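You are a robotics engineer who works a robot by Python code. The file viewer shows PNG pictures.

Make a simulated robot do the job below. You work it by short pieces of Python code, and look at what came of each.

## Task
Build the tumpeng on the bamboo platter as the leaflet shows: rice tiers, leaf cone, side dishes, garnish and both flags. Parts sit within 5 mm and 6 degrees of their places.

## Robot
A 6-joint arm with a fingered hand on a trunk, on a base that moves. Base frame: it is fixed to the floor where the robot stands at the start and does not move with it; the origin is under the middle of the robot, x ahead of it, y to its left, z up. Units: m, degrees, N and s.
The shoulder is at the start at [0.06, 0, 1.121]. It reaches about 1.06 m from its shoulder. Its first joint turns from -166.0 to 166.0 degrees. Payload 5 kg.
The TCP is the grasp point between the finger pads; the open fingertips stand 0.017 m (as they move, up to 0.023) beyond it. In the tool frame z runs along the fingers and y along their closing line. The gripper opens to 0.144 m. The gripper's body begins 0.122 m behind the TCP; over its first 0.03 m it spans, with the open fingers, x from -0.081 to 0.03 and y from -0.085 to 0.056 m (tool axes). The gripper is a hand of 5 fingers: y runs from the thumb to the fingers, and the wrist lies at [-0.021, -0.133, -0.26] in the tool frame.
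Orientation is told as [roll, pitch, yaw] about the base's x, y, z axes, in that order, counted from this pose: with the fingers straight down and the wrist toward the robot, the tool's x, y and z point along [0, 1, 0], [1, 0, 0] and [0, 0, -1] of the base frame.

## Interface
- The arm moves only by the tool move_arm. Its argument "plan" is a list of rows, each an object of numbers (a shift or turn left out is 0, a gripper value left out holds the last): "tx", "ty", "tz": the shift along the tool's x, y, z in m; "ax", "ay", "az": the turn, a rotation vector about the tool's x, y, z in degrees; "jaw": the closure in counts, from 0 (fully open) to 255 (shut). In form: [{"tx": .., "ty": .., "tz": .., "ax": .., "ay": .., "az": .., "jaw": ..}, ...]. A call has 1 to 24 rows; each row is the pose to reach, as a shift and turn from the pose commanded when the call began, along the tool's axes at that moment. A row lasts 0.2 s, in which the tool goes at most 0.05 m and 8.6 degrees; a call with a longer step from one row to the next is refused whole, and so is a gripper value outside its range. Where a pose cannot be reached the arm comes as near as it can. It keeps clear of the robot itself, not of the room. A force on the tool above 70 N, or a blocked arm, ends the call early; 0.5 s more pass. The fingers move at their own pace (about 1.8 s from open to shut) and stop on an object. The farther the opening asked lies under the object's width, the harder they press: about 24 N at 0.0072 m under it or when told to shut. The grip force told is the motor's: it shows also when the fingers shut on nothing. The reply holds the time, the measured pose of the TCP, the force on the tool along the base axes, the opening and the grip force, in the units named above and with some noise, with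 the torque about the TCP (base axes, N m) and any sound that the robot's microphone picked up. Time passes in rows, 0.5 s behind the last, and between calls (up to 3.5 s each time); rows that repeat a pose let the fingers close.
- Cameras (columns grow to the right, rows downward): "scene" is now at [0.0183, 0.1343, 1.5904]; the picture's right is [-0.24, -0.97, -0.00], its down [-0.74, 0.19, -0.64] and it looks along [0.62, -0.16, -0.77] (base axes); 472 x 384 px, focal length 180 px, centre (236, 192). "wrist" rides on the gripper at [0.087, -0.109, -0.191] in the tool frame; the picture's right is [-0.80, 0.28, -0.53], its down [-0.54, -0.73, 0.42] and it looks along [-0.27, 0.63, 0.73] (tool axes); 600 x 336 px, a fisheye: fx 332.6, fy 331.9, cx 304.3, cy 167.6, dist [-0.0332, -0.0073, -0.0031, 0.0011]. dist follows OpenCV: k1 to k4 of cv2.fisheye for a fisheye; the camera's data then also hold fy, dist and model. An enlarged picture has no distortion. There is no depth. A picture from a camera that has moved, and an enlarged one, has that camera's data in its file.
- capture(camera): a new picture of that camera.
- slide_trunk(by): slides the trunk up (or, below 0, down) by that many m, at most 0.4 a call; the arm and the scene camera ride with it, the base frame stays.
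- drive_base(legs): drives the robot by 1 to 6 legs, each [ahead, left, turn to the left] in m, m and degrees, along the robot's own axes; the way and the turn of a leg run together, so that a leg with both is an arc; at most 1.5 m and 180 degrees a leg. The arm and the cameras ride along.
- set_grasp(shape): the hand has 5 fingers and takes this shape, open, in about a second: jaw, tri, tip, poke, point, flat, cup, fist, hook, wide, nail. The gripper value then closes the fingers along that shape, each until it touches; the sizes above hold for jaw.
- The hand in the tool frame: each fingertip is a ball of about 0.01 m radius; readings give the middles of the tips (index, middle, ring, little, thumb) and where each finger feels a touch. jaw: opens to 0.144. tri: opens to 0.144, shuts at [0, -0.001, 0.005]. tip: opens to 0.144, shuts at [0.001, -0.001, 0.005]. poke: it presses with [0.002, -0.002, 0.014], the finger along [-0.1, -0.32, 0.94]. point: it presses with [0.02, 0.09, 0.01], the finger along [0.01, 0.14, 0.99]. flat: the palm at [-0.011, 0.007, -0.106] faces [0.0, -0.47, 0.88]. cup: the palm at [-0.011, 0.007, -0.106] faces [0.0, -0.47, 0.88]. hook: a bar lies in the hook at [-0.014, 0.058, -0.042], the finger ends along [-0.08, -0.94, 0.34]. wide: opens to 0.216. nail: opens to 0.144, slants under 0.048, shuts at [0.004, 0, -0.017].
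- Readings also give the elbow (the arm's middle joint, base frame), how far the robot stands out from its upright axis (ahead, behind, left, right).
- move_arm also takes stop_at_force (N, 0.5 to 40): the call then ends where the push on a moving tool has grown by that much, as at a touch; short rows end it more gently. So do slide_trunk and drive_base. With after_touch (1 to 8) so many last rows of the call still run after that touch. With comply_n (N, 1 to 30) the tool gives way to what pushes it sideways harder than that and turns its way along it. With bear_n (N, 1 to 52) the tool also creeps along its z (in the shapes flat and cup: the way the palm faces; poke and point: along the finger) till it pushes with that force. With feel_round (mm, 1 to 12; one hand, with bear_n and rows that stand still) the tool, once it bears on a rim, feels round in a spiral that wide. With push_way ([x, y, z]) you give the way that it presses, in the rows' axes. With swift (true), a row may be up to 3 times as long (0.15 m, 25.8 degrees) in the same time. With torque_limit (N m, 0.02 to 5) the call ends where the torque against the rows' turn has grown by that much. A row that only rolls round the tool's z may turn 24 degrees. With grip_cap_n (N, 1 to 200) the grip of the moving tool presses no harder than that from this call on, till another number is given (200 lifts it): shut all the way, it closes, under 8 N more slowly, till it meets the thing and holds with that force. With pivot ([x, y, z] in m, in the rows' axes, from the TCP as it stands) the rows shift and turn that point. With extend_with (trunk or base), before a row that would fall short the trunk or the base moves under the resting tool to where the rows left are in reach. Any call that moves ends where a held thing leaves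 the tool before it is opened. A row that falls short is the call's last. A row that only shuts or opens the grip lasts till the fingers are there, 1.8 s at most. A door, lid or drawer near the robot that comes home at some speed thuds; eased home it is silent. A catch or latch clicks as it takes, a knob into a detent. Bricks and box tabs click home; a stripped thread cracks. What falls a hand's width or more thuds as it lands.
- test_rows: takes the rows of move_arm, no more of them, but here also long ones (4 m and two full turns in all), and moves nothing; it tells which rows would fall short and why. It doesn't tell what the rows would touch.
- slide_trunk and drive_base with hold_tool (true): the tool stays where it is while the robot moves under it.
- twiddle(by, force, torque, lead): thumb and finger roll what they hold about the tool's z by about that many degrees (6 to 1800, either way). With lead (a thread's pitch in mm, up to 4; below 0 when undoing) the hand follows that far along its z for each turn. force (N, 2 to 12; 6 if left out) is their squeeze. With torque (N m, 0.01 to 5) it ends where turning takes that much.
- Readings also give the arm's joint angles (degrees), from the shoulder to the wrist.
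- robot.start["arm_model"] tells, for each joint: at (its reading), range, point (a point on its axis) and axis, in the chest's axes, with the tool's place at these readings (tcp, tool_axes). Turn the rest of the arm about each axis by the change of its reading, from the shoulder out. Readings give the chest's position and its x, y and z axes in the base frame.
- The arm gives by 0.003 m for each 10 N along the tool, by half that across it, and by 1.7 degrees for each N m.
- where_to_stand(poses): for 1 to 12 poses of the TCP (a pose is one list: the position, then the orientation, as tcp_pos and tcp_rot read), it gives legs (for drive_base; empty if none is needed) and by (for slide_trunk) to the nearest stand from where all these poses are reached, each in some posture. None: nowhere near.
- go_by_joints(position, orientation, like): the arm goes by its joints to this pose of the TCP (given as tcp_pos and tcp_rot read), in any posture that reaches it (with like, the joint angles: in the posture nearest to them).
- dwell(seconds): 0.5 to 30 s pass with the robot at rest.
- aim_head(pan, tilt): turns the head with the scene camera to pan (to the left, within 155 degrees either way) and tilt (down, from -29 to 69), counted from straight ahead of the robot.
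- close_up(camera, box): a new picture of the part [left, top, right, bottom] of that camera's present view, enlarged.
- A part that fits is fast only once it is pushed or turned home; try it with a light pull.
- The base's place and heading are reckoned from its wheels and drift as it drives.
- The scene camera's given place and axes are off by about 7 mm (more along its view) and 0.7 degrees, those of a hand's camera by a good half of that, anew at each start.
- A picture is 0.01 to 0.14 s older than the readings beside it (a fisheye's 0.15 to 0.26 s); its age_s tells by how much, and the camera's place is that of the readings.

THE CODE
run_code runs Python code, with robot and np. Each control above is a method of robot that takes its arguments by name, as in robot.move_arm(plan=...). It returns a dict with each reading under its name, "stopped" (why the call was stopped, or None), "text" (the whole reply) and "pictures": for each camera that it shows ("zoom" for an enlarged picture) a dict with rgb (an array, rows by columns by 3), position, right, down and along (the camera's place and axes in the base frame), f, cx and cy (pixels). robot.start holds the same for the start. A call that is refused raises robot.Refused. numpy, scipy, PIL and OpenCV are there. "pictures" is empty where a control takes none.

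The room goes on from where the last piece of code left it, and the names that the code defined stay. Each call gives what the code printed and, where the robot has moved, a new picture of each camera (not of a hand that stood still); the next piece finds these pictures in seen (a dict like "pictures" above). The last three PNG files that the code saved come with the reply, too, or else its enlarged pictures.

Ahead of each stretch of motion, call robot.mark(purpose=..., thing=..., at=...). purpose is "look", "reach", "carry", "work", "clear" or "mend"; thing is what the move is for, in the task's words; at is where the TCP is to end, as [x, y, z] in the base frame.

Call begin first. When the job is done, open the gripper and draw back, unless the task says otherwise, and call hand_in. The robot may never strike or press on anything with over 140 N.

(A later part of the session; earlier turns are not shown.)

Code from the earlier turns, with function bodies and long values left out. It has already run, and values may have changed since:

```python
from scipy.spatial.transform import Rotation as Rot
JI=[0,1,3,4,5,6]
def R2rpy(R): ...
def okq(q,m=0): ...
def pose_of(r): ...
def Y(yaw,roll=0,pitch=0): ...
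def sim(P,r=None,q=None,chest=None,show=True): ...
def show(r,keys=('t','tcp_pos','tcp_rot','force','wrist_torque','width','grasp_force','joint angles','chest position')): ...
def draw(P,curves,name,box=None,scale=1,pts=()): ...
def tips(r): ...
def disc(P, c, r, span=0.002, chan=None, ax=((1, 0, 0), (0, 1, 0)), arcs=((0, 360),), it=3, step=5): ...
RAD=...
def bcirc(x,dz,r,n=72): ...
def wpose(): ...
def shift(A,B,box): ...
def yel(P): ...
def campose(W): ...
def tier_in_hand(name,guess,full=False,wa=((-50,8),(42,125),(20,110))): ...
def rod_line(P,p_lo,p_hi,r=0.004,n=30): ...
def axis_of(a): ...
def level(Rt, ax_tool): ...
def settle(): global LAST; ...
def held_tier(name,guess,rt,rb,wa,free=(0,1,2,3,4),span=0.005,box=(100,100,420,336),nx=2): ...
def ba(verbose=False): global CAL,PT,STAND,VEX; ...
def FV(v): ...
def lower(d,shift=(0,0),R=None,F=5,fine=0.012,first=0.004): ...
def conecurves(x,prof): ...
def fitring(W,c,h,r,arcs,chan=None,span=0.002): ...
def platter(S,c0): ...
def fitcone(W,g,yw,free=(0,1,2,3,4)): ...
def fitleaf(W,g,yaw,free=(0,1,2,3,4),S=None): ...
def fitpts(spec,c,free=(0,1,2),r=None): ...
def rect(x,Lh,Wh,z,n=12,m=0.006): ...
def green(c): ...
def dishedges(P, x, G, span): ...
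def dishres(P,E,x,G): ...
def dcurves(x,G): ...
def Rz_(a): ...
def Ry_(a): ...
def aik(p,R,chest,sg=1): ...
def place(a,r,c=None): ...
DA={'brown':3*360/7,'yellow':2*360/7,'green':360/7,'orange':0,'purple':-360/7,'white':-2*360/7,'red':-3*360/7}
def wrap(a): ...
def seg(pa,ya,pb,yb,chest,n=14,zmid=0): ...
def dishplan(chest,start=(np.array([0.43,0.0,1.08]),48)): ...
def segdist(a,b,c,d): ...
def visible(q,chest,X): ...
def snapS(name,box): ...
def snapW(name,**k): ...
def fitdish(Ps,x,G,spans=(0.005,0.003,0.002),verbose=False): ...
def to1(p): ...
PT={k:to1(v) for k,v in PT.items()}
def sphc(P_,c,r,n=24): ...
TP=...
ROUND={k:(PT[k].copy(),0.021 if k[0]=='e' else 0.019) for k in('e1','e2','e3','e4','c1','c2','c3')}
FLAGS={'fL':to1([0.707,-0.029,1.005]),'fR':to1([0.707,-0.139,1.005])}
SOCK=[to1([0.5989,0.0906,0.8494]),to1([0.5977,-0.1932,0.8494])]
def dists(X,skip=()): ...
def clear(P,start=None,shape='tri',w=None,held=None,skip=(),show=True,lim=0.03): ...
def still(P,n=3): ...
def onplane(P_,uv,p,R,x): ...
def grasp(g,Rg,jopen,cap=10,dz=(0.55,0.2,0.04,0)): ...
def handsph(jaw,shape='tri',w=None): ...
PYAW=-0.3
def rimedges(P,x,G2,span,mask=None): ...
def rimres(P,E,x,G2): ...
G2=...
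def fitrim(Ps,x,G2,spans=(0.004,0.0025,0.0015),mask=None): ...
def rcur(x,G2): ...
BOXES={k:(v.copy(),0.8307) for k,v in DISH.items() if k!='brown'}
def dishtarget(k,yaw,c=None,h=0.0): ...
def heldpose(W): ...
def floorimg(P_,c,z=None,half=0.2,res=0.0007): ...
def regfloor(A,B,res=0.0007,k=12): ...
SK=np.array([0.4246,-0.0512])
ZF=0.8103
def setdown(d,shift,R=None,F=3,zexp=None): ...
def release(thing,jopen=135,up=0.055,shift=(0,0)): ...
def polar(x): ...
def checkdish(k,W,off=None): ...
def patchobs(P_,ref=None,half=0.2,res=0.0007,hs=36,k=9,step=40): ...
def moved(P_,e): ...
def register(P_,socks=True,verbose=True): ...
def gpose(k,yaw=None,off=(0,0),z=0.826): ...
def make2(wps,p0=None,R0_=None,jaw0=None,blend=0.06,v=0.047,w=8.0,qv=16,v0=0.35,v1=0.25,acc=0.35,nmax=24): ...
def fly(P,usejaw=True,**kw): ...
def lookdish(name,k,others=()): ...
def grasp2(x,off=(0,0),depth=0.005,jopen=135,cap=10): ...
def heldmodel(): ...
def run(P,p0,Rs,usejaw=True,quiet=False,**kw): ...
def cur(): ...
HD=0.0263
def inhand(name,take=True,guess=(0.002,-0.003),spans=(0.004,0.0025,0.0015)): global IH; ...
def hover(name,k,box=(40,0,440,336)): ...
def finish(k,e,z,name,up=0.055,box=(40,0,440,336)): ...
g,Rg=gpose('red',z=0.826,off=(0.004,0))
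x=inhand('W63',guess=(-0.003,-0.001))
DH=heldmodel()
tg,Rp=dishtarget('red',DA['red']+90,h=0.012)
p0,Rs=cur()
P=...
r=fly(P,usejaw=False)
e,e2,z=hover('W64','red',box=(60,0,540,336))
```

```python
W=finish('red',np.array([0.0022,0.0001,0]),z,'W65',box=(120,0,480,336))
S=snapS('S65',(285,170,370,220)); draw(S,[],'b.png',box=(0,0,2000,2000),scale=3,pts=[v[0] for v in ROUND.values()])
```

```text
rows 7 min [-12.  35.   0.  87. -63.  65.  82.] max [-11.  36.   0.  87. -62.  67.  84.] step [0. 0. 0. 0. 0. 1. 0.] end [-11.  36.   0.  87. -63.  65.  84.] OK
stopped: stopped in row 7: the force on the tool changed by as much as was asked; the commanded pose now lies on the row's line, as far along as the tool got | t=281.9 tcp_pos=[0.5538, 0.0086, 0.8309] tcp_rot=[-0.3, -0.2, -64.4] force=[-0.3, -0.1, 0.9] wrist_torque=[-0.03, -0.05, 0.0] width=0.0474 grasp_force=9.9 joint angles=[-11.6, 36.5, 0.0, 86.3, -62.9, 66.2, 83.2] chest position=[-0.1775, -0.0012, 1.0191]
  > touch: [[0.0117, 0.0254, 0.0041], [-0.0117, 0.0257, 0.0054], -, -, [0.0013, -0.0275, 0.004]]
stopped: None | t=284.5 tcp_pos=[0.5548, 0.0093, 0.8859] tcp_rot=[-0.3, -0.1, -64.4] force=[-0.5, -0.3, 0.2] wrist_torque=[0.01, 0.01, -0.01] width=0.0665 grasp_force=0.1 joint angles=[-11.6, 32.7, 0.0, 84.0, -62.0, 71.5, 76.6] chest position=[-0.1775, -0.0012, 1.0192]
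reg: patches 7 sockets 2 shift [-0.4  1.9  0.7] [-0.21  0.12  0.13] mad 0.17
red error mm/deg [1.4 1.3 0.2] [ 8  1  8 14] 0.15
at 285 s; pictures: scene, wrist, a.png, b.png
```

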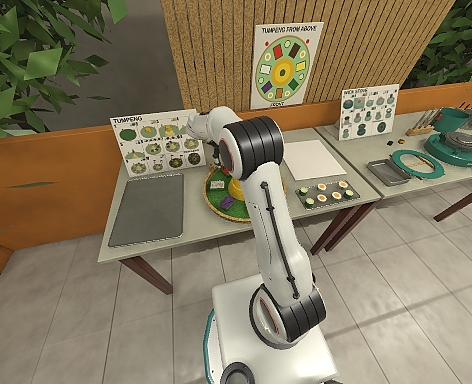

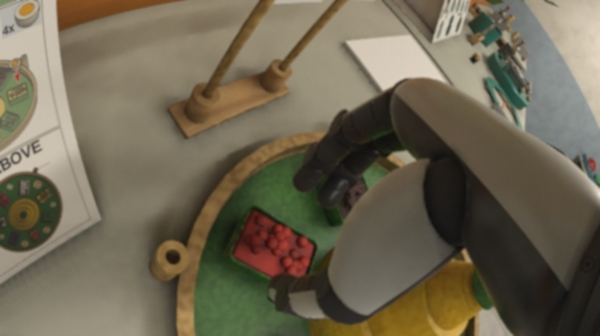

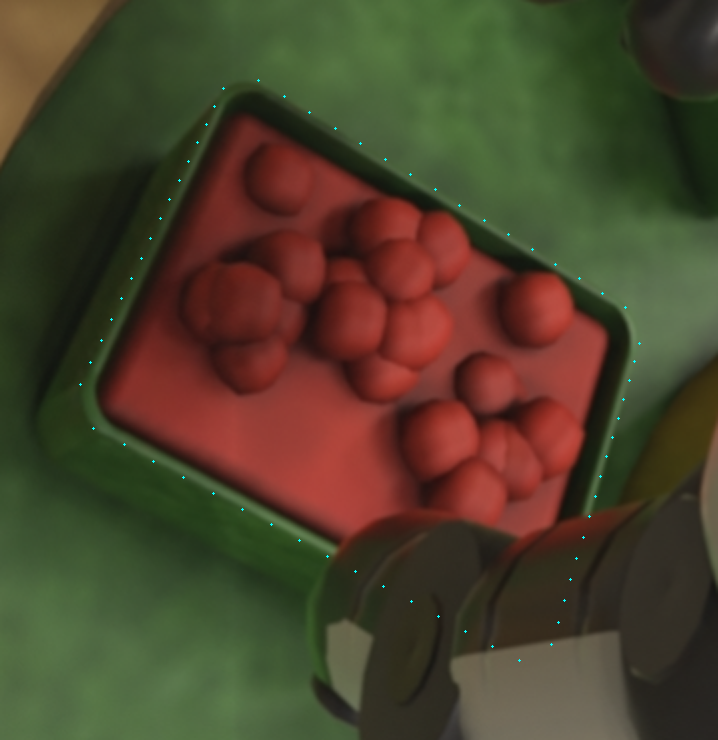

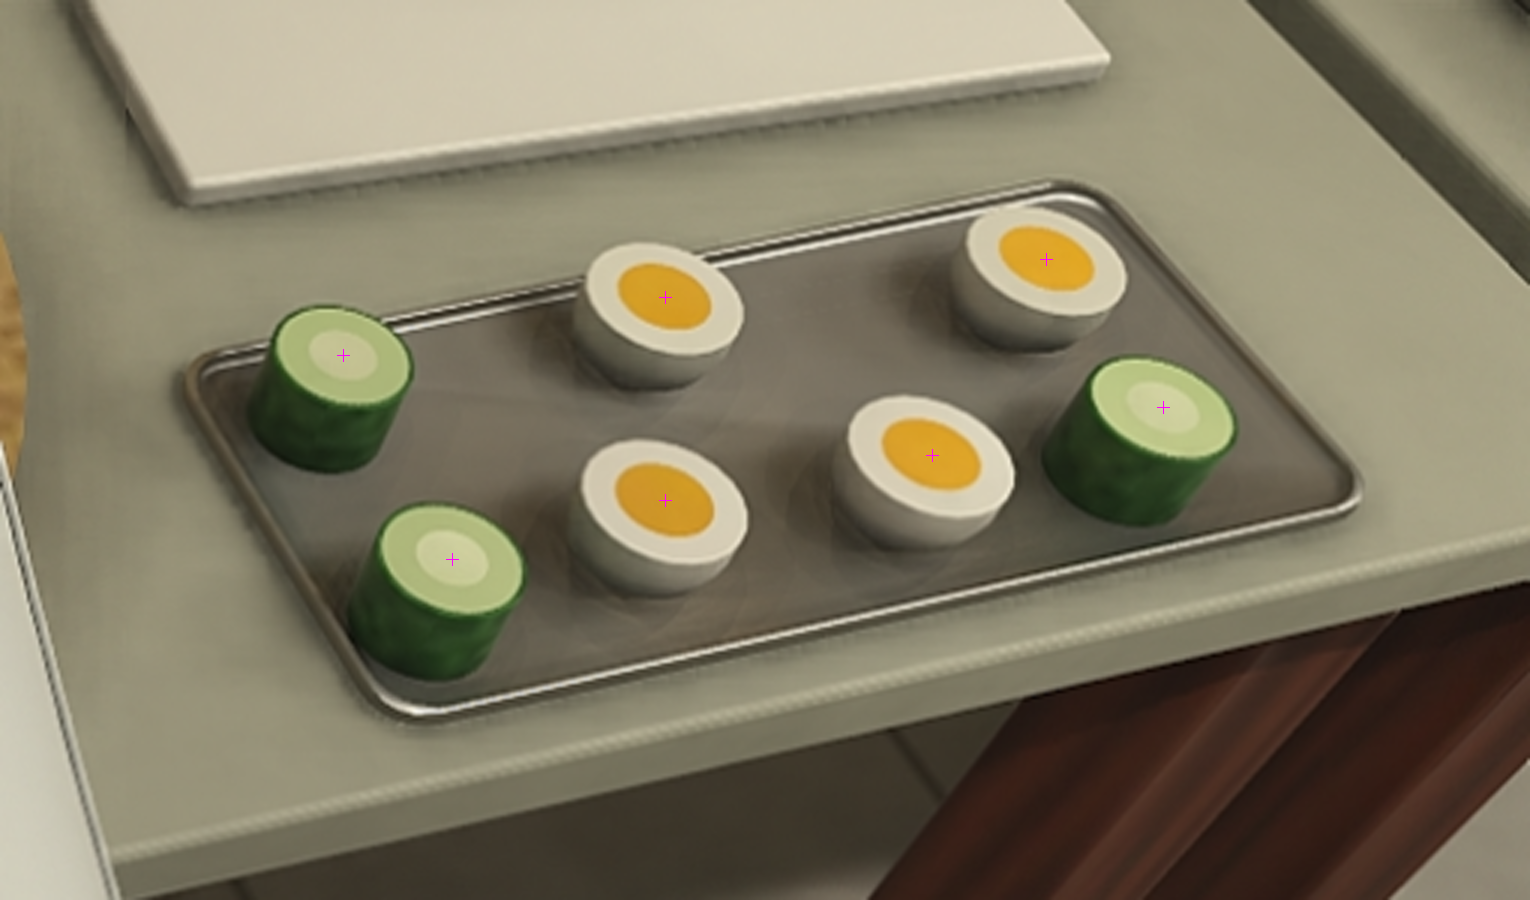

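```python
S=FV('S65')
for k in ROUND:
    c,rr,m=disc(S,PT[k],0.021 if k[0]=='e' else 0.0185,0.002,it=4); c2,r2,m2=disc(S,PT[k],RAD[k],0.002,it=4); print(k,c.round(4),round(rr,4),round(m,2),c2.round(4),round(r2,4))
EP=[(0,0.0212),(-0.006,0.0208),(-0.012,0.019),(-0.018,0.0162),(-0.0245,0.0115)]
cv=[]
for k in('e1','e2','e3','e4'): cv+=[bcirc(np.r_[PT[k],0,0],dz,r_,60) for dz,r_ in EP]
for k in('c1','c2','c3'): cv+=[bcirc(np.r_[PT[k],0,0],dz,0.019,60) for dz in(0,-0.027)]
draw(S,cv,'a.png',box=(60,50,430,240),scale=4)
W=snapW('W66',nx=2,ny=2,box=(130,110,330,336)); W=register(W)
draw(W,[bcirc(np.r_[SK,z_,0,0],0,r_,400) for r_,z_ in((0.2085,0.8277),(0.197,0.8277),(0.194,ZF))],'b.png',box=(0,0,2000,2000),scale=1.5)
W2=register(FV('W53'))
draw(W2,[bcirc(np.r_[SK,z_,0,0],0,r_,400) for r_,z_ in((0.2085,0.8277),(0.197,0.8277),(0.194,ZF))],'c.png',box=(900,200,1500,900),scale=1.7)
```

```text
e1 [ 0.32   -0.4247  0.8292] 0.0209 0.2 [ 0.3205 -0.4249  0.8292] 0.0123
e2 [ 0.2555 -0.3854  0.8291] 0.0209 0.19 [ 0.2559 -0.3856  0.8291] 0.0124
e3 [ 0.2519 -0.4625  0.8291] 0.0209 0.14 [ 0.2523 -0.4629  0.8291] 0.0123
e4 [ 0.3065 -0.5362  0.8291] 0.0209 0.33 [ 0.307  -0.5366  0.8291] 0.0124
c1 [ 0.3207 -0.326   0.8315] 0.0174 0.18 [ 0.3212 -0.3265  0.8315] 0.0089
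c2 [ 0.2505 -0.3197  0.8315] 0.0176 0.23 [ 0.2507 -0.3199  0.8315] 0.0089
c3 [ 0.2497 -0.5304  0.8314] 0.0175 0.18 [ 0.2501 -0.5309  0.8314] 0.0089
reg: patches 6 sockets 1 shift [-0.3  0.9  0.7] [-0.03  0.1  -0.03] mad 0.07
reg: patches 35 sockets 1 shift [-1.4  0.6  1.7] [ 0.18 -0.07 -0.04] mad 0.08
at 285 s; pictures: a.png, b.png, c.png
```

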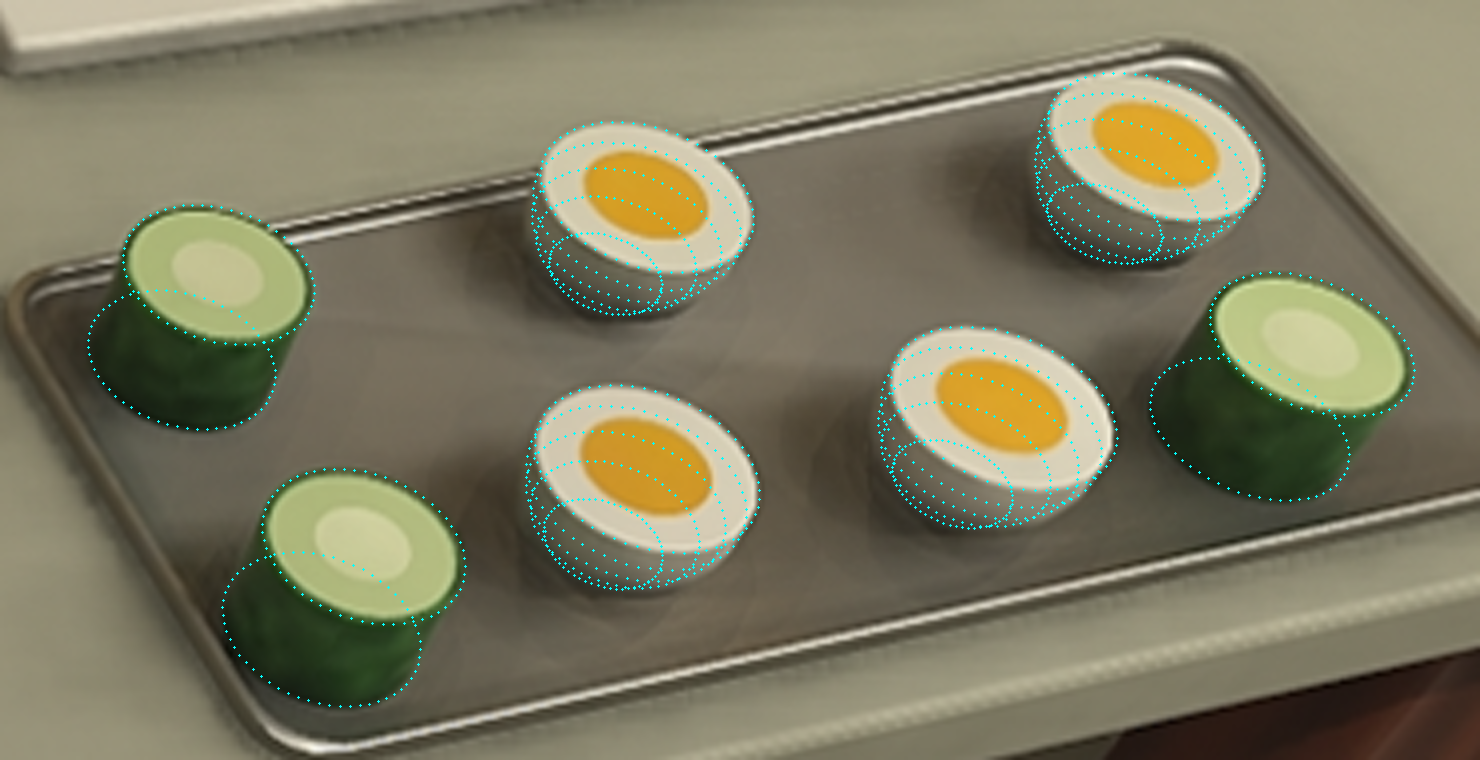

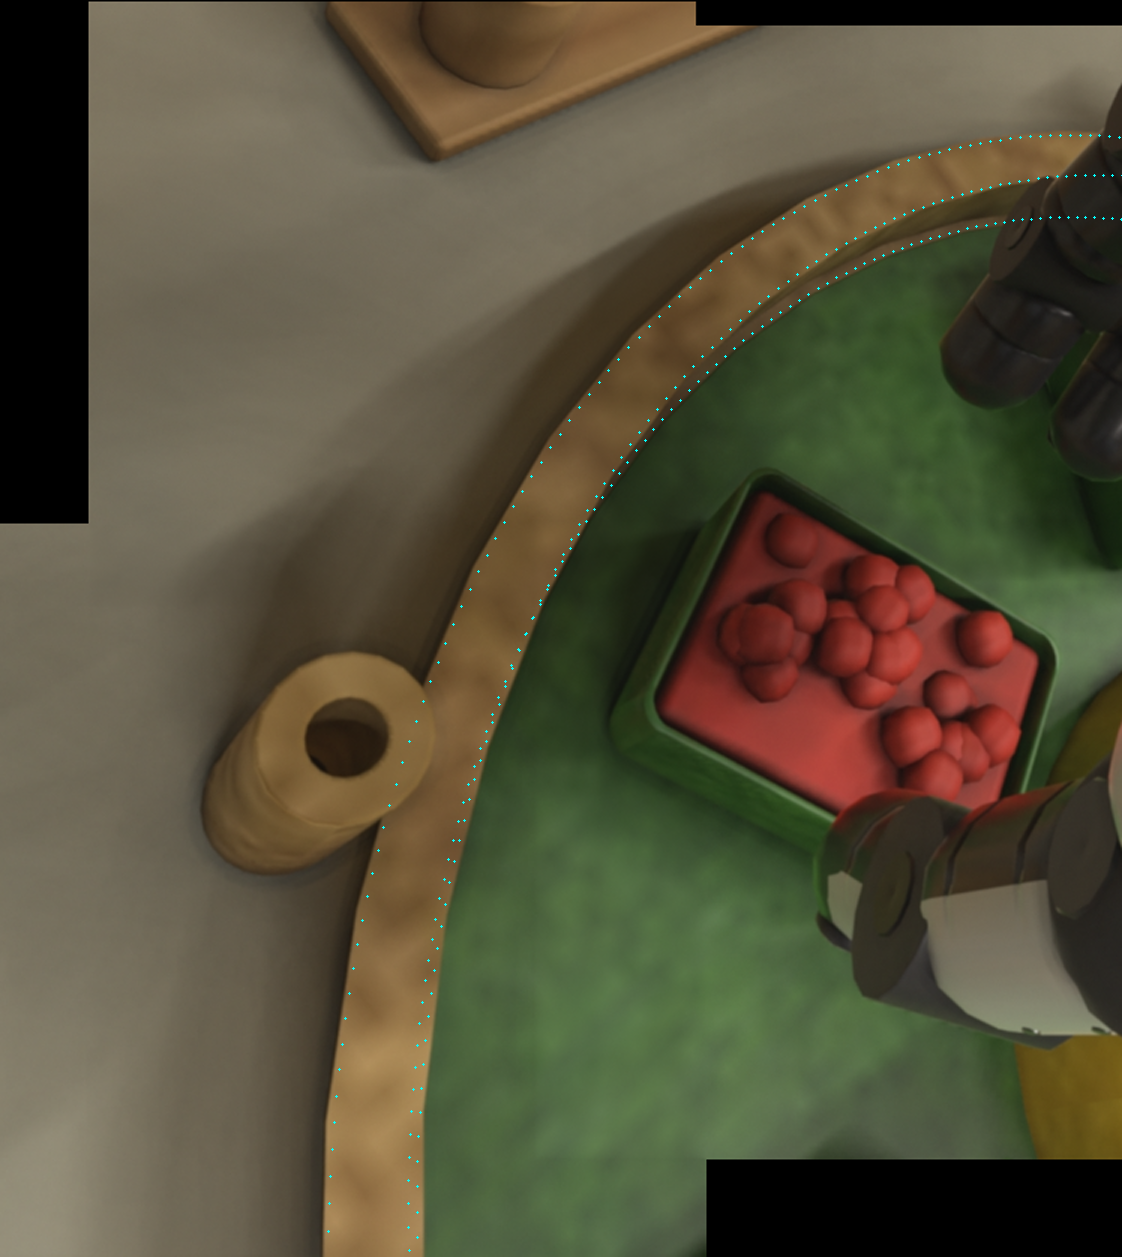

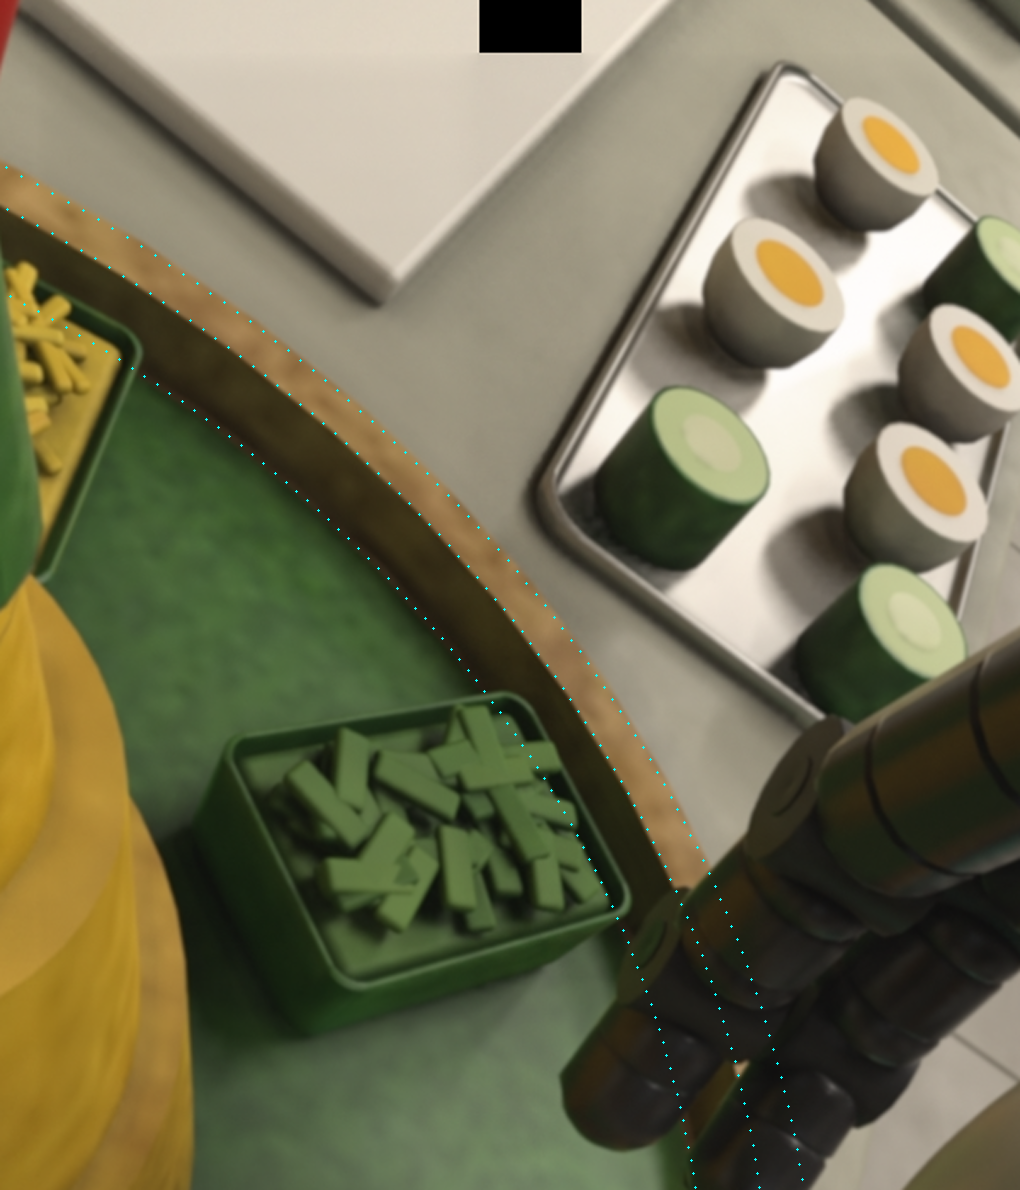

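```python
RG=0.1615; ch=np.array([-0.179,0,1.0203])
def dists(X,skip=()):
    o={}; r=np.linalg.norm(X[:,:2]-SK,axis=1); q=np.c_[r,X[:,2]]
    d=np.min([np.linalg.norm(q-(a+np.clip((q-a)@(b-a)/((b-a)@(b-a)),0,1)[:,None]*(b-a)),axis=1) for a,b in zip(TP[:-1],TP[1:])],axis=0)
    o['tower']=np.where((r<np.interp(X[:,2],TP[:,1]+np.arange(9)*1e-9,TP[:,0]))&(X[:,2]<1.025),-d,d)
    def out2(h,v): return np.where((h<0)&(v<0),np.maximum(h,v),np.hypot(np.maximum(h,0),np.maximum(v,0)))
    o['rim']=out2(np.abs(r-0.2025)-0.0065,X[:,2]-0.8277)
    for i,s in enumerate(SOCK): o['sock%d'%i]=out2(np.linalg.norm(X[:,:2]-s[:2],axis=1)-0.012,X[:,2]-s[2])
    for k,(x,zt) in BOXES.items():
        u=np.abs((X[:,:2]-x[:2])@Rz_(np.radians(x[2]))[:2,:2])
        o[k]=np.minimum(out2(out2(u[:,0]-0.027,u[:,1]-0.037),X[:,2]-zt),out2(out2(u[:,0]-0.021,u[:,1]-0.031),X[:,2]-zt-0.008))
    for k,(c,rr) in ROUND.items(): o[k]=out2(np.linalg.norm(X[:,:2]-c[:2],axis=1)-rr,X[:,2]-c[2])
    for k,c in FLAGS.items():
        o[k]=np.minimum(out2(np.linalg.norm(X[:,:2]-c[:2],axis=1)-0.004,X[:,2]-c[2]),out2(out2(np.abs(X[:,0]-c[0]),np.abs(X[:,1]-c[1]+0.038)-0.038),np.abs(X[:,2]-c[2]+0.023)-0.02))
    u=np.array([0.146,0,0.262]); Lh=np.linalg.norm(u); u/=Lh; Z=X-[0.657,0,0.803]
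    o['leaflet']=out2(out2(np.abs(X[:,1]-0.322)-0.21,Z@u-Lh),-(Z@np.array([u[2],0,-u[0]])))
    return {k:v for k,v in o.items() if k not in skip}
GA={'e':(0.0212,0.0245,0.0115),'c':(0.019,0.027,0.019)}
def tiltR(a,phi): a=np.radians(a+PYAW); return Rot.from_rotvec(np.radians(phi)*np.array([-np.sin(a),np.cos(a),0])).as_matrix()  # top leans toward the tower
def gplace(kind,a,yaw,phi,depth=0.0045,r=None):
    Rr,H,rb=GA[kind]; T=tiltR(a,phi); b=np.r_[place(a+PYAW,r or RG),ZF+rb*np.sin(np.radians(phi))]
    return b+T@[0,0,H-depth+0.005],T@Y(yaw)
def posecl(p,R,w,skip=()):
    H=handsph(0,'tip',w); D={k:(d-H[:,3]).min() for k,d in dists(p+H[:,:3]@R.T,skip).items()}
    return D
print(tiltR(0,10)@[0,0,1])
for kind,a in(('e',25.71),('e',-25.71),('e',128.57),('e',-128.57),('c',77.14),('c',-77.14),('c',180)):
    rows=[]
    for phi in(0,4,8,12):
        for yaw in range(-200,135,5):
            p,R=gplace(kind,a,yaw,phi); q=aik(p,R,ch)
            if q is None or not okq(q,2) or q[5]<10 or q[3]<22: continue
            D=posecl(p,R,2*GA[kind][0]-0.004+0.006); dish=min(D[k] for k in BOXES)
            rows.append((min(dish-0.002,D['rim']+0.001,(D['tower']-0.012),D['sock0'],D['sock1']),phi,yaw,dish,D['rim'],D['tower'],q))
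    print(kind,a)
    for phi in(0,4,8,12):
        rr=sorted([x for x in rows if x[1]==phi],key=lambda x:-x[0]); out=[]
        for x in rr:
            if all(abs(x[2]-o[2])>35 for o in out): out.append(x)
        print('  phi',phi,' | '.join('yaw %d dish %.1f rim %.1f tw %d j4 %d j6 %d'%(x[2],x[3]*1e3,x[4]*1e3,x[5]*1e3,x[6][3],x[6][5]) for x in out[:3]))
```

```text
[ 0.1736 -0.0009  0.9848]
e 25.71
  phi 0 yaw -190 dish -0.2 rim -3.1 tw 38 j4 100 j6 108 | yaw -130 dish 3.1 rim -3.9 tw 8 j4 116 j6 88 | yaw 55 dish -1.5 rim -4.5 tw 40 j4 125 j6 65
  phi 4 yaw -135 dish 3.9 rim -1.8 tw 13 j4 111 j6 96 | yaw -180 dish 2.0 rim -2.0 tw 13 j4 98 j6 112 | yaw 0 dish 1.9 rim -2.2 tw 31 j4 142 j6 19
  phi 8 yaw -140 dish 3.8 rim 0.9 tw 14 j4 106 j6 104 | yaw 10 dish 4.8 rim 0.1 tw 23 j4 137 j6 28 | yaw -190 dish -2.6 rim 2.4 tw 11 j4 94 j6 118
  phi 12 yaw 15 dish 6.4 rim 3.2 tw 17 j4 133 j6 33 | yaw -140 dish 1.7 rim 4.1 tw 10 j4 103 j6 110 | yaw -70 dish -4.7 rim 25.1 tw 64 j4 130 j6 64
e -25.71
  phi 0 yaw -60 dish -0.1 rim -3.6 tw 37 j4 139 j6 57 | yaw -185 dish 4.1 rim -4.6 tw 16 j4 103 j6 106 | yaw 115 dish -1.9 rim -2.2 tw 42 j4 113 j6 88
  phi 4 yaw -190 dish 5.0 rim -2.2 tw 21 j4 99 j6 112 | yaw -50 dish 1.8 rim -2.4 tw 30 j4 139 j6 49 | yaw 65 dish -2.4 rim 20.2 tw 37 j4 128 j6 62
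  phi 8 yaw -40 dish 4.8 rim 0.1 tw 23 j4 140 j6 41 | yaw -190 dish 2.8 rim 1.0 tw 17 j4 96 j6 118 | yaw 65 dish -2.9 rim 22.1 tw 30 j4 125 j6 66
  phi 12 yaw -35 dish 6.4 rim 3.2 tw 17 j4 138 j6 38 | yaw -190 dish 0.6 rim 4.2 tw 12 j4 92 j6 124 | yaw 65 dish -3.3 rim 23.7 tw 23 j4 122 j6 70
e 128.57
  phi 0 yaw 90 dish 0.4 rim -2.5 tw 40 j4 44 j6 113 | yaw -90 dish 0.4 rim -2.3 tw 41 j4 82 j6 74 | yaw -140 dish -0.5 rim 17.8 tw 44 j4 43 j6 127
  phi 4 yaw -80 dish 2.2 rim -1.6 tw 17 j4 91 j6 63 | yaw 100 dish 1.7 rim -1.8 tw 32 j4 43 j6 115 | yaw -35 dish 5.1 rim -2.1 tw 20 j4 106 j6 22
  phi 8 yaw 125 dish 9.7 rim -0.2 tw 22 j4 30 j6 134 | yaw -35 dish 2.8 rim 1.0 tw 18 j4 109 j6 22 | yaw -140 dish -0.9 rim 21.7 tw 30 j4 56 j6 115
  phi 12 yaw 130 dish 5.0 rim 3.1 tw 18 j4 39 j6 125 | yaw -35 dish 0.6 rim 4.2 tw 13 j4 112 j6 25 | yaw -140 dish -1.5 rim 23.4 tw 23 j4 61 j6 110
e -128.57
  phi 0 yaw 75 dish 2.7 rim -4.0 tw 10 j4 79 j6 71 | yaw 20 dish -1.3 rim -4.0 tw 34 j4 104 j6 21 | yaw -100 dish -1.9 rim -4.7 tw 40 j4 66 j6 103
  phi 4 yaw 70 dish 3.7 rim -1.9 tw 14 j4 85 j6 66 | yaw -150 dish 1.6 rim -2.7 tw 30 j4 33 j6 148 | yaw -110 dish -0.3 rim -2.9 tw 32 j4 64 j6 106
  phi 8 yaw 65 dish 3.5 rim 0.8 tw 13 j4 91 j6 62 | yaw -140 dish 4.9 rim -0.0 tw 22 j4 49 j6 125 | yaw -40 dish -3.7 rim 22.8 tw 28 j4 106 j6 35
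  phi 12 yaw -135 dish 6.6 rim 3.2 tw 17 j4 58 j6 113 | yaw 70 dish -0.9 rim 4.4 tw 16 j4 90 j6 67 | yaw -40 dish -3.9 rim 24.3 tw 21 j4 109 j6 30
c 77.14
  phi 0 yaw -135 dish 2.6 rim -0.9 tw 36 j4 89 j6 97 | yaw 45 dish 3.4 rim -1.0 tw 39 j4 103 j6 65 | yaw -80 dish 5.2 rim -1.0 tw 13 j4 115 j6 53
  phi 4 yaw -85 dish 5.9 rim 1.7 tw 17 j4 113 j6 61 | yaw 55 dish 5.9 rim 1.0 tw 32 j4 99 j6 69 | yaw 95 dish 3.0 rim 0.7 tw 35 j4 79 j6 100
  phi 8 yaw 65 dish 8.8 rim 4.0 tw 25 j4 95 j6 73 | yaw -90 dish 6.8 rim 4.9 tw 15 j4 111 j6 69 | yaw -195 dish 0.1 rim 24.0 tw 29 j4 67 j6 127
  phi 12 yaw 70 dish 10.0 rim 7.6 tw 19 j4 94 j6 74 | yaw -85 dish 2.9 rim 8.7 tw 14 j4 113 j6 70 | yaw -195 dish 0.0 rim 25.8 tw 22 j4 67 j6 127
c -77.14
  phi 0 yaw 70 dish 3.1 rim -0.7 tw 36 j4 113 j6 56 | yaw -115 dish 2.2 rim 0.2 tw 41 j4 89 j6 104 | yaw -45 dish 2.1 rim -0.9 tw 44 j4 121 j6 52
  phi 4 yaw 120 dish 8.8 rim 1.6 tw 19 j4 88 j6 97 | yaw -100 dish 6.0 rim 1.1 tw 32 j4 97 j6 92 | yaw -55 dish 3.7 rim 1.1 tw 37 j4 117 j6 57
  phi 8 yaw 120 dish 7.2 rim 5.1 tw 17 j4 87 j6 101 | yaw -90 dish 8.7 rim 4.1 tw 25 j4 102 j6 82 | yaw 10 dish 1.8 rim 23.7 tw 28 j4 130 j6 14
  phi 12 yaw -80 dish 11.4 rim 7.5 tw 20 j4 107 j6 71 | yaw 10 dish 1.5 rim 25.5 tw 21 j4 129 j6 19 | yaw -175 dish 0.2 rim 25.9 tw 64 j4 73 j6 127
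c 180
  phi 0 yaw -35 dish 2.6 rim -0.3 tw 38 j4 92 j6 36 | yaw 20 dish 5.1 rim -1.5 tw 19 j4 88 j6 34 | yaw -85 dish 0.6 rim 17.3 tw 47 j4 67 j6 85
  phi 4 yaw -25 dish 4.5 rim 1.6 tw 15 j4 98 j6 22 | yaw 15 dish 6.0 rim 1.4 tw 24 j4 94 j6 25 | yaw -85 dish 0.3 rim 19.7 tw 40 j4 73 j6 79
  phi 8 yaw 15 dish 4.8 rim 5.0 tw 18 j4 99 j6 21 | yaw -85 dish 0.2 rim 21.7 tw 33 j4 78 j6 73 | yaw -35 dish 0.1 rim 6.2 tw 10 j4 101 j6 26
  phi 12 yaw 20 dish 1.5 rim 8.9 tw 16 j4 101 j6 24 | yaw -85 dish 0.0 rim 23.6 tw 27 j4 84 j6 68 | yaw 85 dish -1.7 rim 27.3 tw 65 j4 65 j6 82
at 285 s; pictures: none, as the robot has not moved
```

```python
import itertools
GP={'eFR':('e',25.71,17,12),'eFL':('e',-25.71,-33,12),'eBR':('e',128.57,122,11),'eBL':('e',-128.57,-134,12),'cR':('c',77.14,69,9),'cL':('c',-77.14,-85,9),'cB':('c',180,15,7)}
for n,(kind,a,yaw,phi) in GP.items():
    p,R=gplace(kind,a,yaw,phi); print(n,p.round(4),aik(p,R,ch).round(0),aik(p+[0,0,0.1],Y(yaw),ch).round(0),{k:round(v*1e3,1) for k,v in posecl(p,R,2*GA[kind][0]+0.002).items() if v<0.025})
YW=np.arange(-150,110,10)
def pickcl(k,yaw,gone):
    c,rr=ROUND[k]; p=c+[0,0,0.0005]; q=aik(p,Y(yaw),ch); q2=aik(p+[0,0,.08],Y(yaw),ch)
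    if q is None or q2 is None or not okq(q,3) or min(q[3],q2[3])<25 or q[5]<12: return -1
    return min(posecl(p,Y(yaw),2*rr+0.014,skip=(k,)+tuple(gone)).values())
for k in ROUND: print(k,' '.join('%d:%d'%(y,pickcl(k,y,())*1e3) for y in YW if pickcl(k,y,())>-0.5))
from functools import lru_cache
@lru_cache(None)
def pc(k,yaw,gone): return pickcl(k,yaw,gone)
def tcost(pa,ya,pb,yb): return max(abs(ya-yb)/42,np.linalg.norm(pa[:2]-pb[:2])/0.22)+0.2*abs(ya-yb)/42+0.2*np.linalg.norm(pa[:2]-pb[:2])/0.22
def best(items,places,p0,y0,gone0):
    res=[]
    for it in itertools.permutations(items):
        for pl in itertools.permutations(places):
            p,y,c,h=p0,y0,0,[]
            for i,(k,n) in enumerate(zip(it,pl)):
                pp=np.r_[place(GP[n][1],RG),0]; gone=tuple(sorted(it[:i]+gone0))
                o=[(tcost(p,y,ROUND[k][0],yy)+tcost(ROUND[k][0],yy,pp,GP[n][2])-20*min(pc(k,yy,gone),0.015),yy) for yy in YW if pc(k,yy,gone)>0.007]
                if not o: c=999;break
                cc,yy=min(o); c+=cc; h.append((k,int(yy),round(pc(k,yy,gone)*1e3),n)); p,y=pp,GP[n][2]
            res.append((c,h,p,y))
    return sorted(res,key=lambda x:x[0])
E_=best(('e1','e2','e3','e4'),('eFR','eFL','eBR','eBL'),cur()[0],-64,()); out=[]; seen_=set()
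for c,h,p,y in E_:
    if c>900 or h[-1][3] in seen_: continue
    seen_.add(h[-1][3]); c2,h2,p2,y2=best(('c1','c2','c3'),('cR','cL','cB'),p,y,('e1','e2','e3','e4'))[0]; print(round(c+c2+tcost(p2,y2,FLAGS['fL'],0),1),h,h2)
```

```text
eFR [ 0.2834 -0.1183  0.8371] [ 25.   0.   0. 133.  23.  35. -77.] [ 33. -13.   0. 134.  31.  49. -91.] {'tower': np.float64(17.3), 'rim': np.float64(3.2), 'green': np.float64(7.7), 'orange': np.float64(12.1)}
eFL [0.2841 0.0173 0.8371] [ -8.  -5.   0. 139. -43.  37.  58.] [-14. -21.   0. 140. -55.  48.  62.] {'tower': np.float64(17.3), 'rim': np.float64(3.2), 'orange': np.float64(7.8), 'purple': np.float64(10.8)}
Traceback (most recent call last):
  File "code147", line 4, in <module>
    p,R=gplace(kind,a,yaw,phi); print(n,p.round(4),aik(p,R,ch).round(0),aik(p+[0,0,0.1],Y(yaw),ch).round(0),{k:round(v*1e3,1) for k,v in posecl(p,R,2*GA[kind][0]+0.002).items() if v<0.025})
                                                                        ^^^^^^^^^^^^^^^^^^^^^^^^^^^^^^^^
AttributeError: 'NoneType' object has no attribute 'round'
at 285 s; pictures: none, as the robot has not moved
```

```python
rq=lambda q:None if q is None else q[JI].round(0)
for n,(kind,a,yaw,phi) in GP.items():
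    p,R=gplace(kind,a,yaw,phi); print(n,p.round(4),rq(aik(p,R,ch)),rq(aik(p+[0,0,0.06],R,ch)),{k:round(float(v*1e3),1) for k,v in posecl(p,R,2*GA[kind][0]+0.002).items() if v<0.025})
YW=np.arange(-150,110,10)
def pickcl(k,yaw,gone):
    c,rr=ROUND[k]; p=c+[0,0,0.0005]; q=aik(p,Y(yaw),ch); q2=aik(p+[0,0,.08],Y(yaw),ch)
    if q is None or q2 is None or not okq(q,3) or min(q[3],q2[3])<25 or q[5]<12: return -1
    return min(posecl(p,Y(yaw),2*rr+0.014,skip=(k,)+tuple(gone)).values())
for k in ROUND: print(k,' '.join('%d:%d'%(y,pickcl(k,y,())*1e3) for y in YW if pickcl(k,y,())>-0.5))
from functools import lru_cache
@lru_cache(None)
def pc(k,yaw,gone): return pickcl(k,yaw,gone)
def tcost(pa,ya,pb,yb): return max(abs(ya-yb)/42,np.linalg.norm(pa[:2]-pb[:2])/0.22)+0.2*abs(ya-yb)/42+0.2*np.linalg.norm(pa[:2]-pb[:2])/0.22
def best(items,places,p0,y0,gone0):
    res=[]
    for it in itertools.permutations(items):
        for pl in itertools.permutations(places):
            p,y,c,h=p0,y0,0,[]
            for i,(k,n) in enumerate(zip(it,pl)):
                pp=np.r_[place(GP[n][1],RG),0]; gone=tuple(sorted(it[:i]+gone0))
                o=[(tcost(p,y,ROUND[k][0],yy)+tcost(ROUND[k][0],yy,pp,GP[n][2])-20*min(pc(k,yy,gone),0.015),yy) for yy in YW if pc(k,yy,gone)>0.007]
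                if not o: c=999;break
                cc,yy=min(o); c+=cc; h.append((k,int(yy),round(pc(k,yy,gone)*1e3),n)); p,y=pp,GP[n][2]
            res.append((c,h,p,y))
    return sorted(res,key=lambda x:x[0])
E_=best(('e1','e2','e3','e4'),('eFR','eFL','eBR','eBL'),cur()[0],-64,()); out=[]; seen_=set()
for c,h,p,y in E_:
    if c>900 or h[-1][3] in seen_: continue
    seen_.add(h[-1][3]); c2,h2,p2,y2=best(('c1','c2','c3'),('cR','cL','cB'),p,y,('e1','e2','e3','e4'))[0]; print(round(c+c2+tcost(p2,y2,FLAGS['fL'],0),1),h,h2)
```

```text
eFR [ 0.2834 -0.1183  0.8371] [ 25.   0. 133.  23.  35. -77.] [ 25.  -6. 130.  13.  45. -71.] {'tower': 17.3, 'rim': 3.2, 'green': 7.7, 'orange': 12.1}
eFL [0.2841 0.0173 0.8371] [ -8.  -5. 139. -43.  37.  58.] [ -8. -11. 135. -39.  47.  46.] {'tower': 17.3, 'rim': 3.2, 'orange': 7.8, 'purple': 10.8}
eBR [ 0.5217 -0.1742  0.837 ] [ 19.  60.  42. -24. 121. 177.] [ 19.  59.  35. -31. 133. 172.] {'tower': 18.6, 'rim': 2.3, 'brown': 10.4, 'yellow': 10.7}
eBL [0.5227 0.0705 0.8371] [-11.  50.  60. -50. 113. 110.] [-11.  47.  55. -56. 122. 103.] {'tower': 17.3, 'rim': 3.1, 'sock0': 23.1, 'white': 7.3, 'red': 9.1}
cR [ 0.3888 -0.2043  0.8404] [  31.   29.   94.   10.   76. -138.] [  31.   25.   91.    5.   84. -136.] {'tower': 23.8, 'rim': 4.8, 'yellow': 10.7, 'green': 13.4}
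cL [0.3904 0.1022 0.8404] [-21.  22. 105. -51.  78.  99.] [-21.  18. 102. -53.  86.  92.] {'tower': 23.8, 'rim': 4.8, 'purple': 11.0, 'white': 15.7}
cB [ 0.5827 -0.052   0.8399] [ 11.  30.  98.  53.  22. -83.] [ 11.  25.  96.  38.  28. -70.] {'tower': 20.3, 'rim': 4.1, 'brown': 5.1, 'red': 24.1}
e1 -150:2 -140:5 -130:10 -120:17 -110:24 -100:22 -90:21 -80:23 -70:17 -60:11 -40:2 -30:1 -20:3 -10:7 0:12 10:8 20:4 30:3 40:5 50:9 60:14 70:21 100:22
e2 -150:14 -140:12 -130:13 -120:8 -110:1 -100:-3 -90:-6 -80:-6 -70:-3 -60:2 -30:0 -20:3 -10:8 0:15 10:20 20:14 30:10 40:9 50:11 60:5 70:-1 100:-5
e3 -150:3 -140:5 -130:9 -120:2 -110:-2 -100:-5 -90:-5 -80:-2 -70:3 -40:16 -30:22 -20:24 -10:16 0:9 10:4 20:2 30:2 40:5 50:10 60:5 90:-4 100:-2
e4 -150:7 -140:14 -130:21 -120:27 -110:33 -100:32 -90:30 -80:23 -70:18 -60:15 -50:9 -40:2 -30:-4 -20:-8 -10:-10 0:-10 10:-8 20:-3 30:3 40:10 50:17
c1 -150:12 -140:12 -130:14 -120:18 -110:23 -100:21 -90:21 -80:23 -70:28 -60:27 -50:20 -20:3 -10:0 0:0 10:3 20:8 30:14 40:15 50:15 60:18 70:23 80:24
c2 -150:14 -140:19 -130:12 -120:6 -110:0 -100:-3 -90:-4 -80:-3 -70:0 -60:5 -30:4 -20:0 -10:0 0:0 10:4 20:10 30:17 40:21 50:15 60:8 70:2
c3 -150:2 -140:9 -130:12 -120:6 -110:1 -100:-1 -90:-1 -80:0 -70:3 -60:8 -50:6 -40:0 -30:-5 -20:-7 -10:-9 0:-8 10:-5 20:0 30:5 40:12 50:10 60:4
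33.9 [('e4', 50, 18, 'eBR'), ('e1', 70, 22, 'eFR'), ('e2', -30, 24, 'eFL'), ('e3', -40, 27, 'eBL')] [('c2', -130, 28, 'cL'), ('c3', 10, 162, 'cR'), ('c1', 50, 30, 'cB')]
35.0 [('e1', -120, 17, 'eBL'), ('e3', -40, 17, 'eFL'), ('e2', -30, 24, 'eFR'), ('e4', 50, 18, 'eBR')] [('c1', 80, 30, 'cR'), ('c3', 20, 165, 'cB'), ('c2', -60, 83, 'cL')]
36.1 [('e1', -120, 17, 'eBL'), ('e2', -30, 24, 'eFR'), ('e4', 50, 18, 'eBR'), ('e3', 50, 13, 'eFL')] [('c2', 30, 17, 'cR'), ('c1', 50, 30, 'cB'), ('c3', -70, 227, 'cL')]
35.5 [('e1', -120, 17, 'eBL'), ('e2', -30, 24, 'eFL'), ('e3', 50, 13, 'eBR'), ('e4', 50, 18, 'eFR')] [('c2', 40, 25, 'cR'), ('c1', 50, 30, 'cB'), ('c3', -70, 227, 'cL')]
at 285 s; pictures: none, as the robot has not moved
```

```python
for yaw in(100,105,110,115,125,130,135,140,145):
    p,R=gplace('e',128.57,yaw,12); print(yaw,rq(aik(p,R,ch)),rq(aik(p+[0,0,0.07],R,ch)),{k:round(float(v*1e3),1) for k,v in posecl(p,R,0.0444).items() if v<0.025})
for yaw in(-45,-40,-35,-30):
  for phi in(5,7,9):
    p,R=gplace('e',128.57,yaw,phi); print(yaw,phi,rq(aik(p,R,ch)),{k:round(float(v*1e3),1) for k,v in posecl(p,R,0.0444).items() if v<0.025})
```

```text
100 [  22.   50.   59.   -5.   99. -160.] [  22.   48.   54.  -10.  108. -161.] {'tower': 22.4, 'rim': 4.3, 'brown': -2.6}
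105 [  21.   52.   55.   -9.  103. -164.] [  21.   50.   50.  -14.  113. -166.] {'tower': 20.2, 'rim': 3.8, 'brown': -0.3, 'yellow': 23.2}
110 [  20.   54.   52.  -13.  108. -169.] [  20.   52.   46.  -18.  119. -172.] {'tower': 18.7, 'rim': 3.5, 'brown': 2.5, 'yellow': 19.3}
115 [  20.   56.   49.  -17.  112. -174.] [  20.   54.   42.  -23.  124. -178.] {'tower': 17.7, 'rim': 3.3, 'brown': 5.5, 'yellow': 15.5}
125 [ 18.  59.  42. -26. 121. 175.] [ 18.  59.  34. -35. 136. 168.] {'tower': 17.5, 'rim': 3.1, 'brown': 12.3, 'yellow': 8.3}
130 [ 17.  61.  39. -31. 125. 169.] [ 17.  61.  30. -42. 142. 160.] {'tower': 18.3, 'rim': 3.1, 'brown': 16.0, 'yellow': 5.0}
135 [ 16.  63.  37. -36. 130. 163.] [ 16.  63.  26. -50. 150. 150.] {'tower': 19.7, 'rim': 3.2, 'sock1': 22.1, 'brown': 19.9, 'yellow': 1.9}
140 [ 15.  64.  34. -41. 134. 156.] [ 15.  66.  21. -61. 159. 138.] {'tower': 21.7, 'rim': 3.3, 'sock1': 19.4, 'brown': 23.8, 'yellow': -0.9}
145 [ 15.  65.  32. -46. 137. 150.] None {'tower': 24.2, 'rim': 3.5, 'sock1': 17.0, 'yellow': -3.4}
-45 5 [  9.  26. 105. -70.  31.  79.] {'tower': 9.7, 'rim': -2.0, 'sock1': 14.3, 'brown': 18.8, 'yellow': 9.3}
-45 7 [  8.  25. 107. -76.  32.  86.] {'tower': 5.0, 'rim': -0.3, 'sock1': 15.2, 'brown': 17.8, 'yellow': 8.3}
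-45 9 [  7.  25. 108. -83.  32.  92.] {'tower': 1.5, 'rim': 1.3, 'sock1': 16.1, 'brown': 17.0, 'yellow': 7.3}
-40 5 [ 10.  25. 106. -69.  27.  76.] {'tower': 16.8, 'rim': -1.7, 'sock1': 11.3, 'brown': 22.1, 'yellow': 6.7}
-40 7 [  9.  24. 108. -76.  27.  83.] {'tower': 12.2, 'rim': -0.1, 'sock1': 12.3, 'brown': 21.3, 'yellow': 5.6}
-40 9 [  9.  24. 109. -83.  28.  90.] {'tower': 8.6, 'rim': 1.5, 'sock1': 13.3, 'brown': 20.5, 'yellow': 4.6}
-35 5 [ 11.  24. 107. -66.  22.  71.] {'tower': 19.2, 'rim': -1.4, 'sock1': 8.8, 'yellow': 4.5}
-35 7 [ 11.  24. 108. -75.  22.  80.] {'tower': 18.5, 'rim': 0.2, 'sock1': 9.8, 'brown': 24.8, 'yellow': 3.3}
-35 9 [ 10.  24. 110. -84.  23.  88.] {'tower': 16.7, 'rim': 1.8, 'sock1': 11.0, 'brown': 24.1, 'yellow': 2.2}
-30 5 [ 13.  24. 107. -61.  18.  64.] {'tower': 7.1, 'rim': -0.8, 'sock1': 6.8, 'yellow': 2.6}
-30 7 [ 12.  24. 109. -73.  18.  75.] {'tower': 6.9, 'rim': 0.7, 'sock1': 7.9, 'yellow': 1.4}
-30 9 [ 11.  23. 110. -84.  19.  85.] {'tower': 8.7, 'rim': 2.3, 'sock1': 9.3, 'yellow': 0.3}
at 285 s; pictures: none, as the robot has not moved
```

```python
GP['eBR']=('e',128.57,-230,12)
k='e2'; g=ROUND[k][0]+[0,0,0.0005]; Rg=Y(10); p0,Rs=cur()
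P=make2([((0.565,0.005,0.95),Y(-62)),((0.57,-0.12,0.99),Y(-38)),((0.43,-0.29,0.97),Y(-8)),(g+[0.015,0.01,0.10],Rg),(g+[0,0,0.06],Rg)],blend=0.07); Q=sim(P); b=clear(P,lim=0.06); print(Q[:,5].min())
```

```text
rows 18 min [ -12.   11.    0.   82.  -62.   36. -115.] max [ 60.  33.   0. 109.  30.  72.  77.] step [ 6.  3.  0.  4. 11.  8. 15.] end [  60.   16.    0.  109.   30.   61. -115.] OK
clear: {'tower': (52, 0, [-0.061, 0.022, -0.072]), 'rim': (57, 0, [0.012, 0.045, 0.005]), 'sock0': (59, 0, [0.0, -0.045, 0.004]), 'brown': (56, 0, [-0.012, 0.045, 0.005]), 'red': (35, 0, [0.0, -0.045, 0.004]), 'c1': (50, 17, [0.012, 0.045, 0.005]), 'e1': (49, 17, [-0.012, 0.045, 0.005]), 'e2': (50, 17, [0.0, -0.045, 0.004])}
36.08326298312906
at 285 s; pictures: none, as the robot has not moved
```

```python
robot.mark(purpose='reach',thing='egg half',at=g.tolist())
r=run(P,p0,Rs)
r=robot.set_grasp(shape='tip'); LAST=r; JAW=0; show(r); print(r['fingertips'])
def lookround(name,k,others=()):
    W=snapW(name,nx=3,ny=2,box=(130,60,430,336)); cv=[]; out=None
    for o in (k,)+tuple(others):
        c0=ROUND[o][0]; c,rr,m=disc(W,c0,RAD[o],0.004,it=5); R0_=0.0212 if o[0]=='e' else 0.0175; c2,r2,m2=disc(W,c,R0_,0.0015,it=3)
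        print(o,((c-c0)*1e3).round(1),'r %.4f m %.2f'%(rr,m),'| outer',((c2-c0)*1e3).round(1),'r %.4f m %.2f'%(r2,m2)); cv+=[bcirc(np.r_[c,0,0],0,rr,40),bcirc(np.r_[c2,0,0],0,r2,40)]
        if out is None: out=c
    p,R=pose_of(LAST); print('in tool',R.T@(out-p)); draw(W,cv,'a.png',box=(0,0,2000,2000),scale=1.1); return out
c=lookround('W67','e2',['e1','c2'])
S=snapS('S67',(190,140,310,235)); Sr=register(S)
for kk in('white','purple','orange','green','yellow','red'): checkdish(kk,Sr,off=np.zeros(2))
draw(Sr,sum([rcur(v[0],[*G2[:2],ZF+HD]) for v in BOXES.values()],[]),'b.png',box=(50,80,650,520),scale=2.4)
```

```text
stopped: None | t=289.1 tcp_pos=[0.2545, -0.3842, 0.8894] tcp_rot=[-0.2, -0.1, 10.0] force=[-0.8, 0.6, 0.8] wrist_torque=[0.01, -0.01, 0.02] width=0.067 grasp_force=0.0 joint angles=[60.1, 15.6, 0.0, 109.0, 30.3, 60.1, -115.0] chest position=[-0.1796, -0.0012, 1.0191]
stopped: None | t=290.0 tcp_pos=[0.2545, -0.3842, 0.8894] tcp_rot=[-0.2, -0.1, 10.0] force=[0.0, -0.4, 0.8] wrist_torque=[0.0, -0.02, -0.01] width=0.132 grasp_force=0.1 joint angles=[60.1, 15.6, 0.0, 109.0, 30.3, 60.1, -115.0] chest position=[-0.1796, -0.0013, 1.0191]
[[0.0001, 0.0808, 0.0044], [-0.0124, -0.0052, -0.062], [-0.035, -0.0093, -0.079], [-0.0509, -0.0109, -0.0882], [0.0001, -0.0823, 0.0026]]
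e2 [0.3 0.3 0. ] r 0.0123 m 0.03 | outer [-0.   0.4  0. ] r 0.0208 m 0.07
e1 [-0.   0.6  0. ] r 0.0123 m 0.06 | outer [-0.6  0.9  0. ] r 0.0206 m 0.11
c2 [ 0.2 -0.   0. ] r 0.0089 m 0.02 | outer [ 0. -0.  0.] r 0.0174 m 0.04
in tool [-0.0011  0.001   0.0603]
reg: patches 44 sockets 1 shift [ 0.1 -0.   0.1] [ 0.    0.01 -0.  ] mad 0.07
white error mm/deg [ 1.3 -0.5 -0.6] [14  0 14  0] 0.08
purple error mm/deg [-1.   0.2  1.1] [14  0  9 14] 0.16
orange error mm/deg [0.3 0.1 0.2] [ 0 14 14 14] 0.13
green error mm/deg [-0.2 -1.3  0.2] [ 0  8  3 14] 0.1
yellow error mm/deg [-0.9  1.6 -0.1] [ 0 14 14 12] 0.2
red error mm/deg [1.5 1.2 0.2] [13  2  9 14] 0.16
at 293 s; pictures: scene, wrist, a.png, b.png
```

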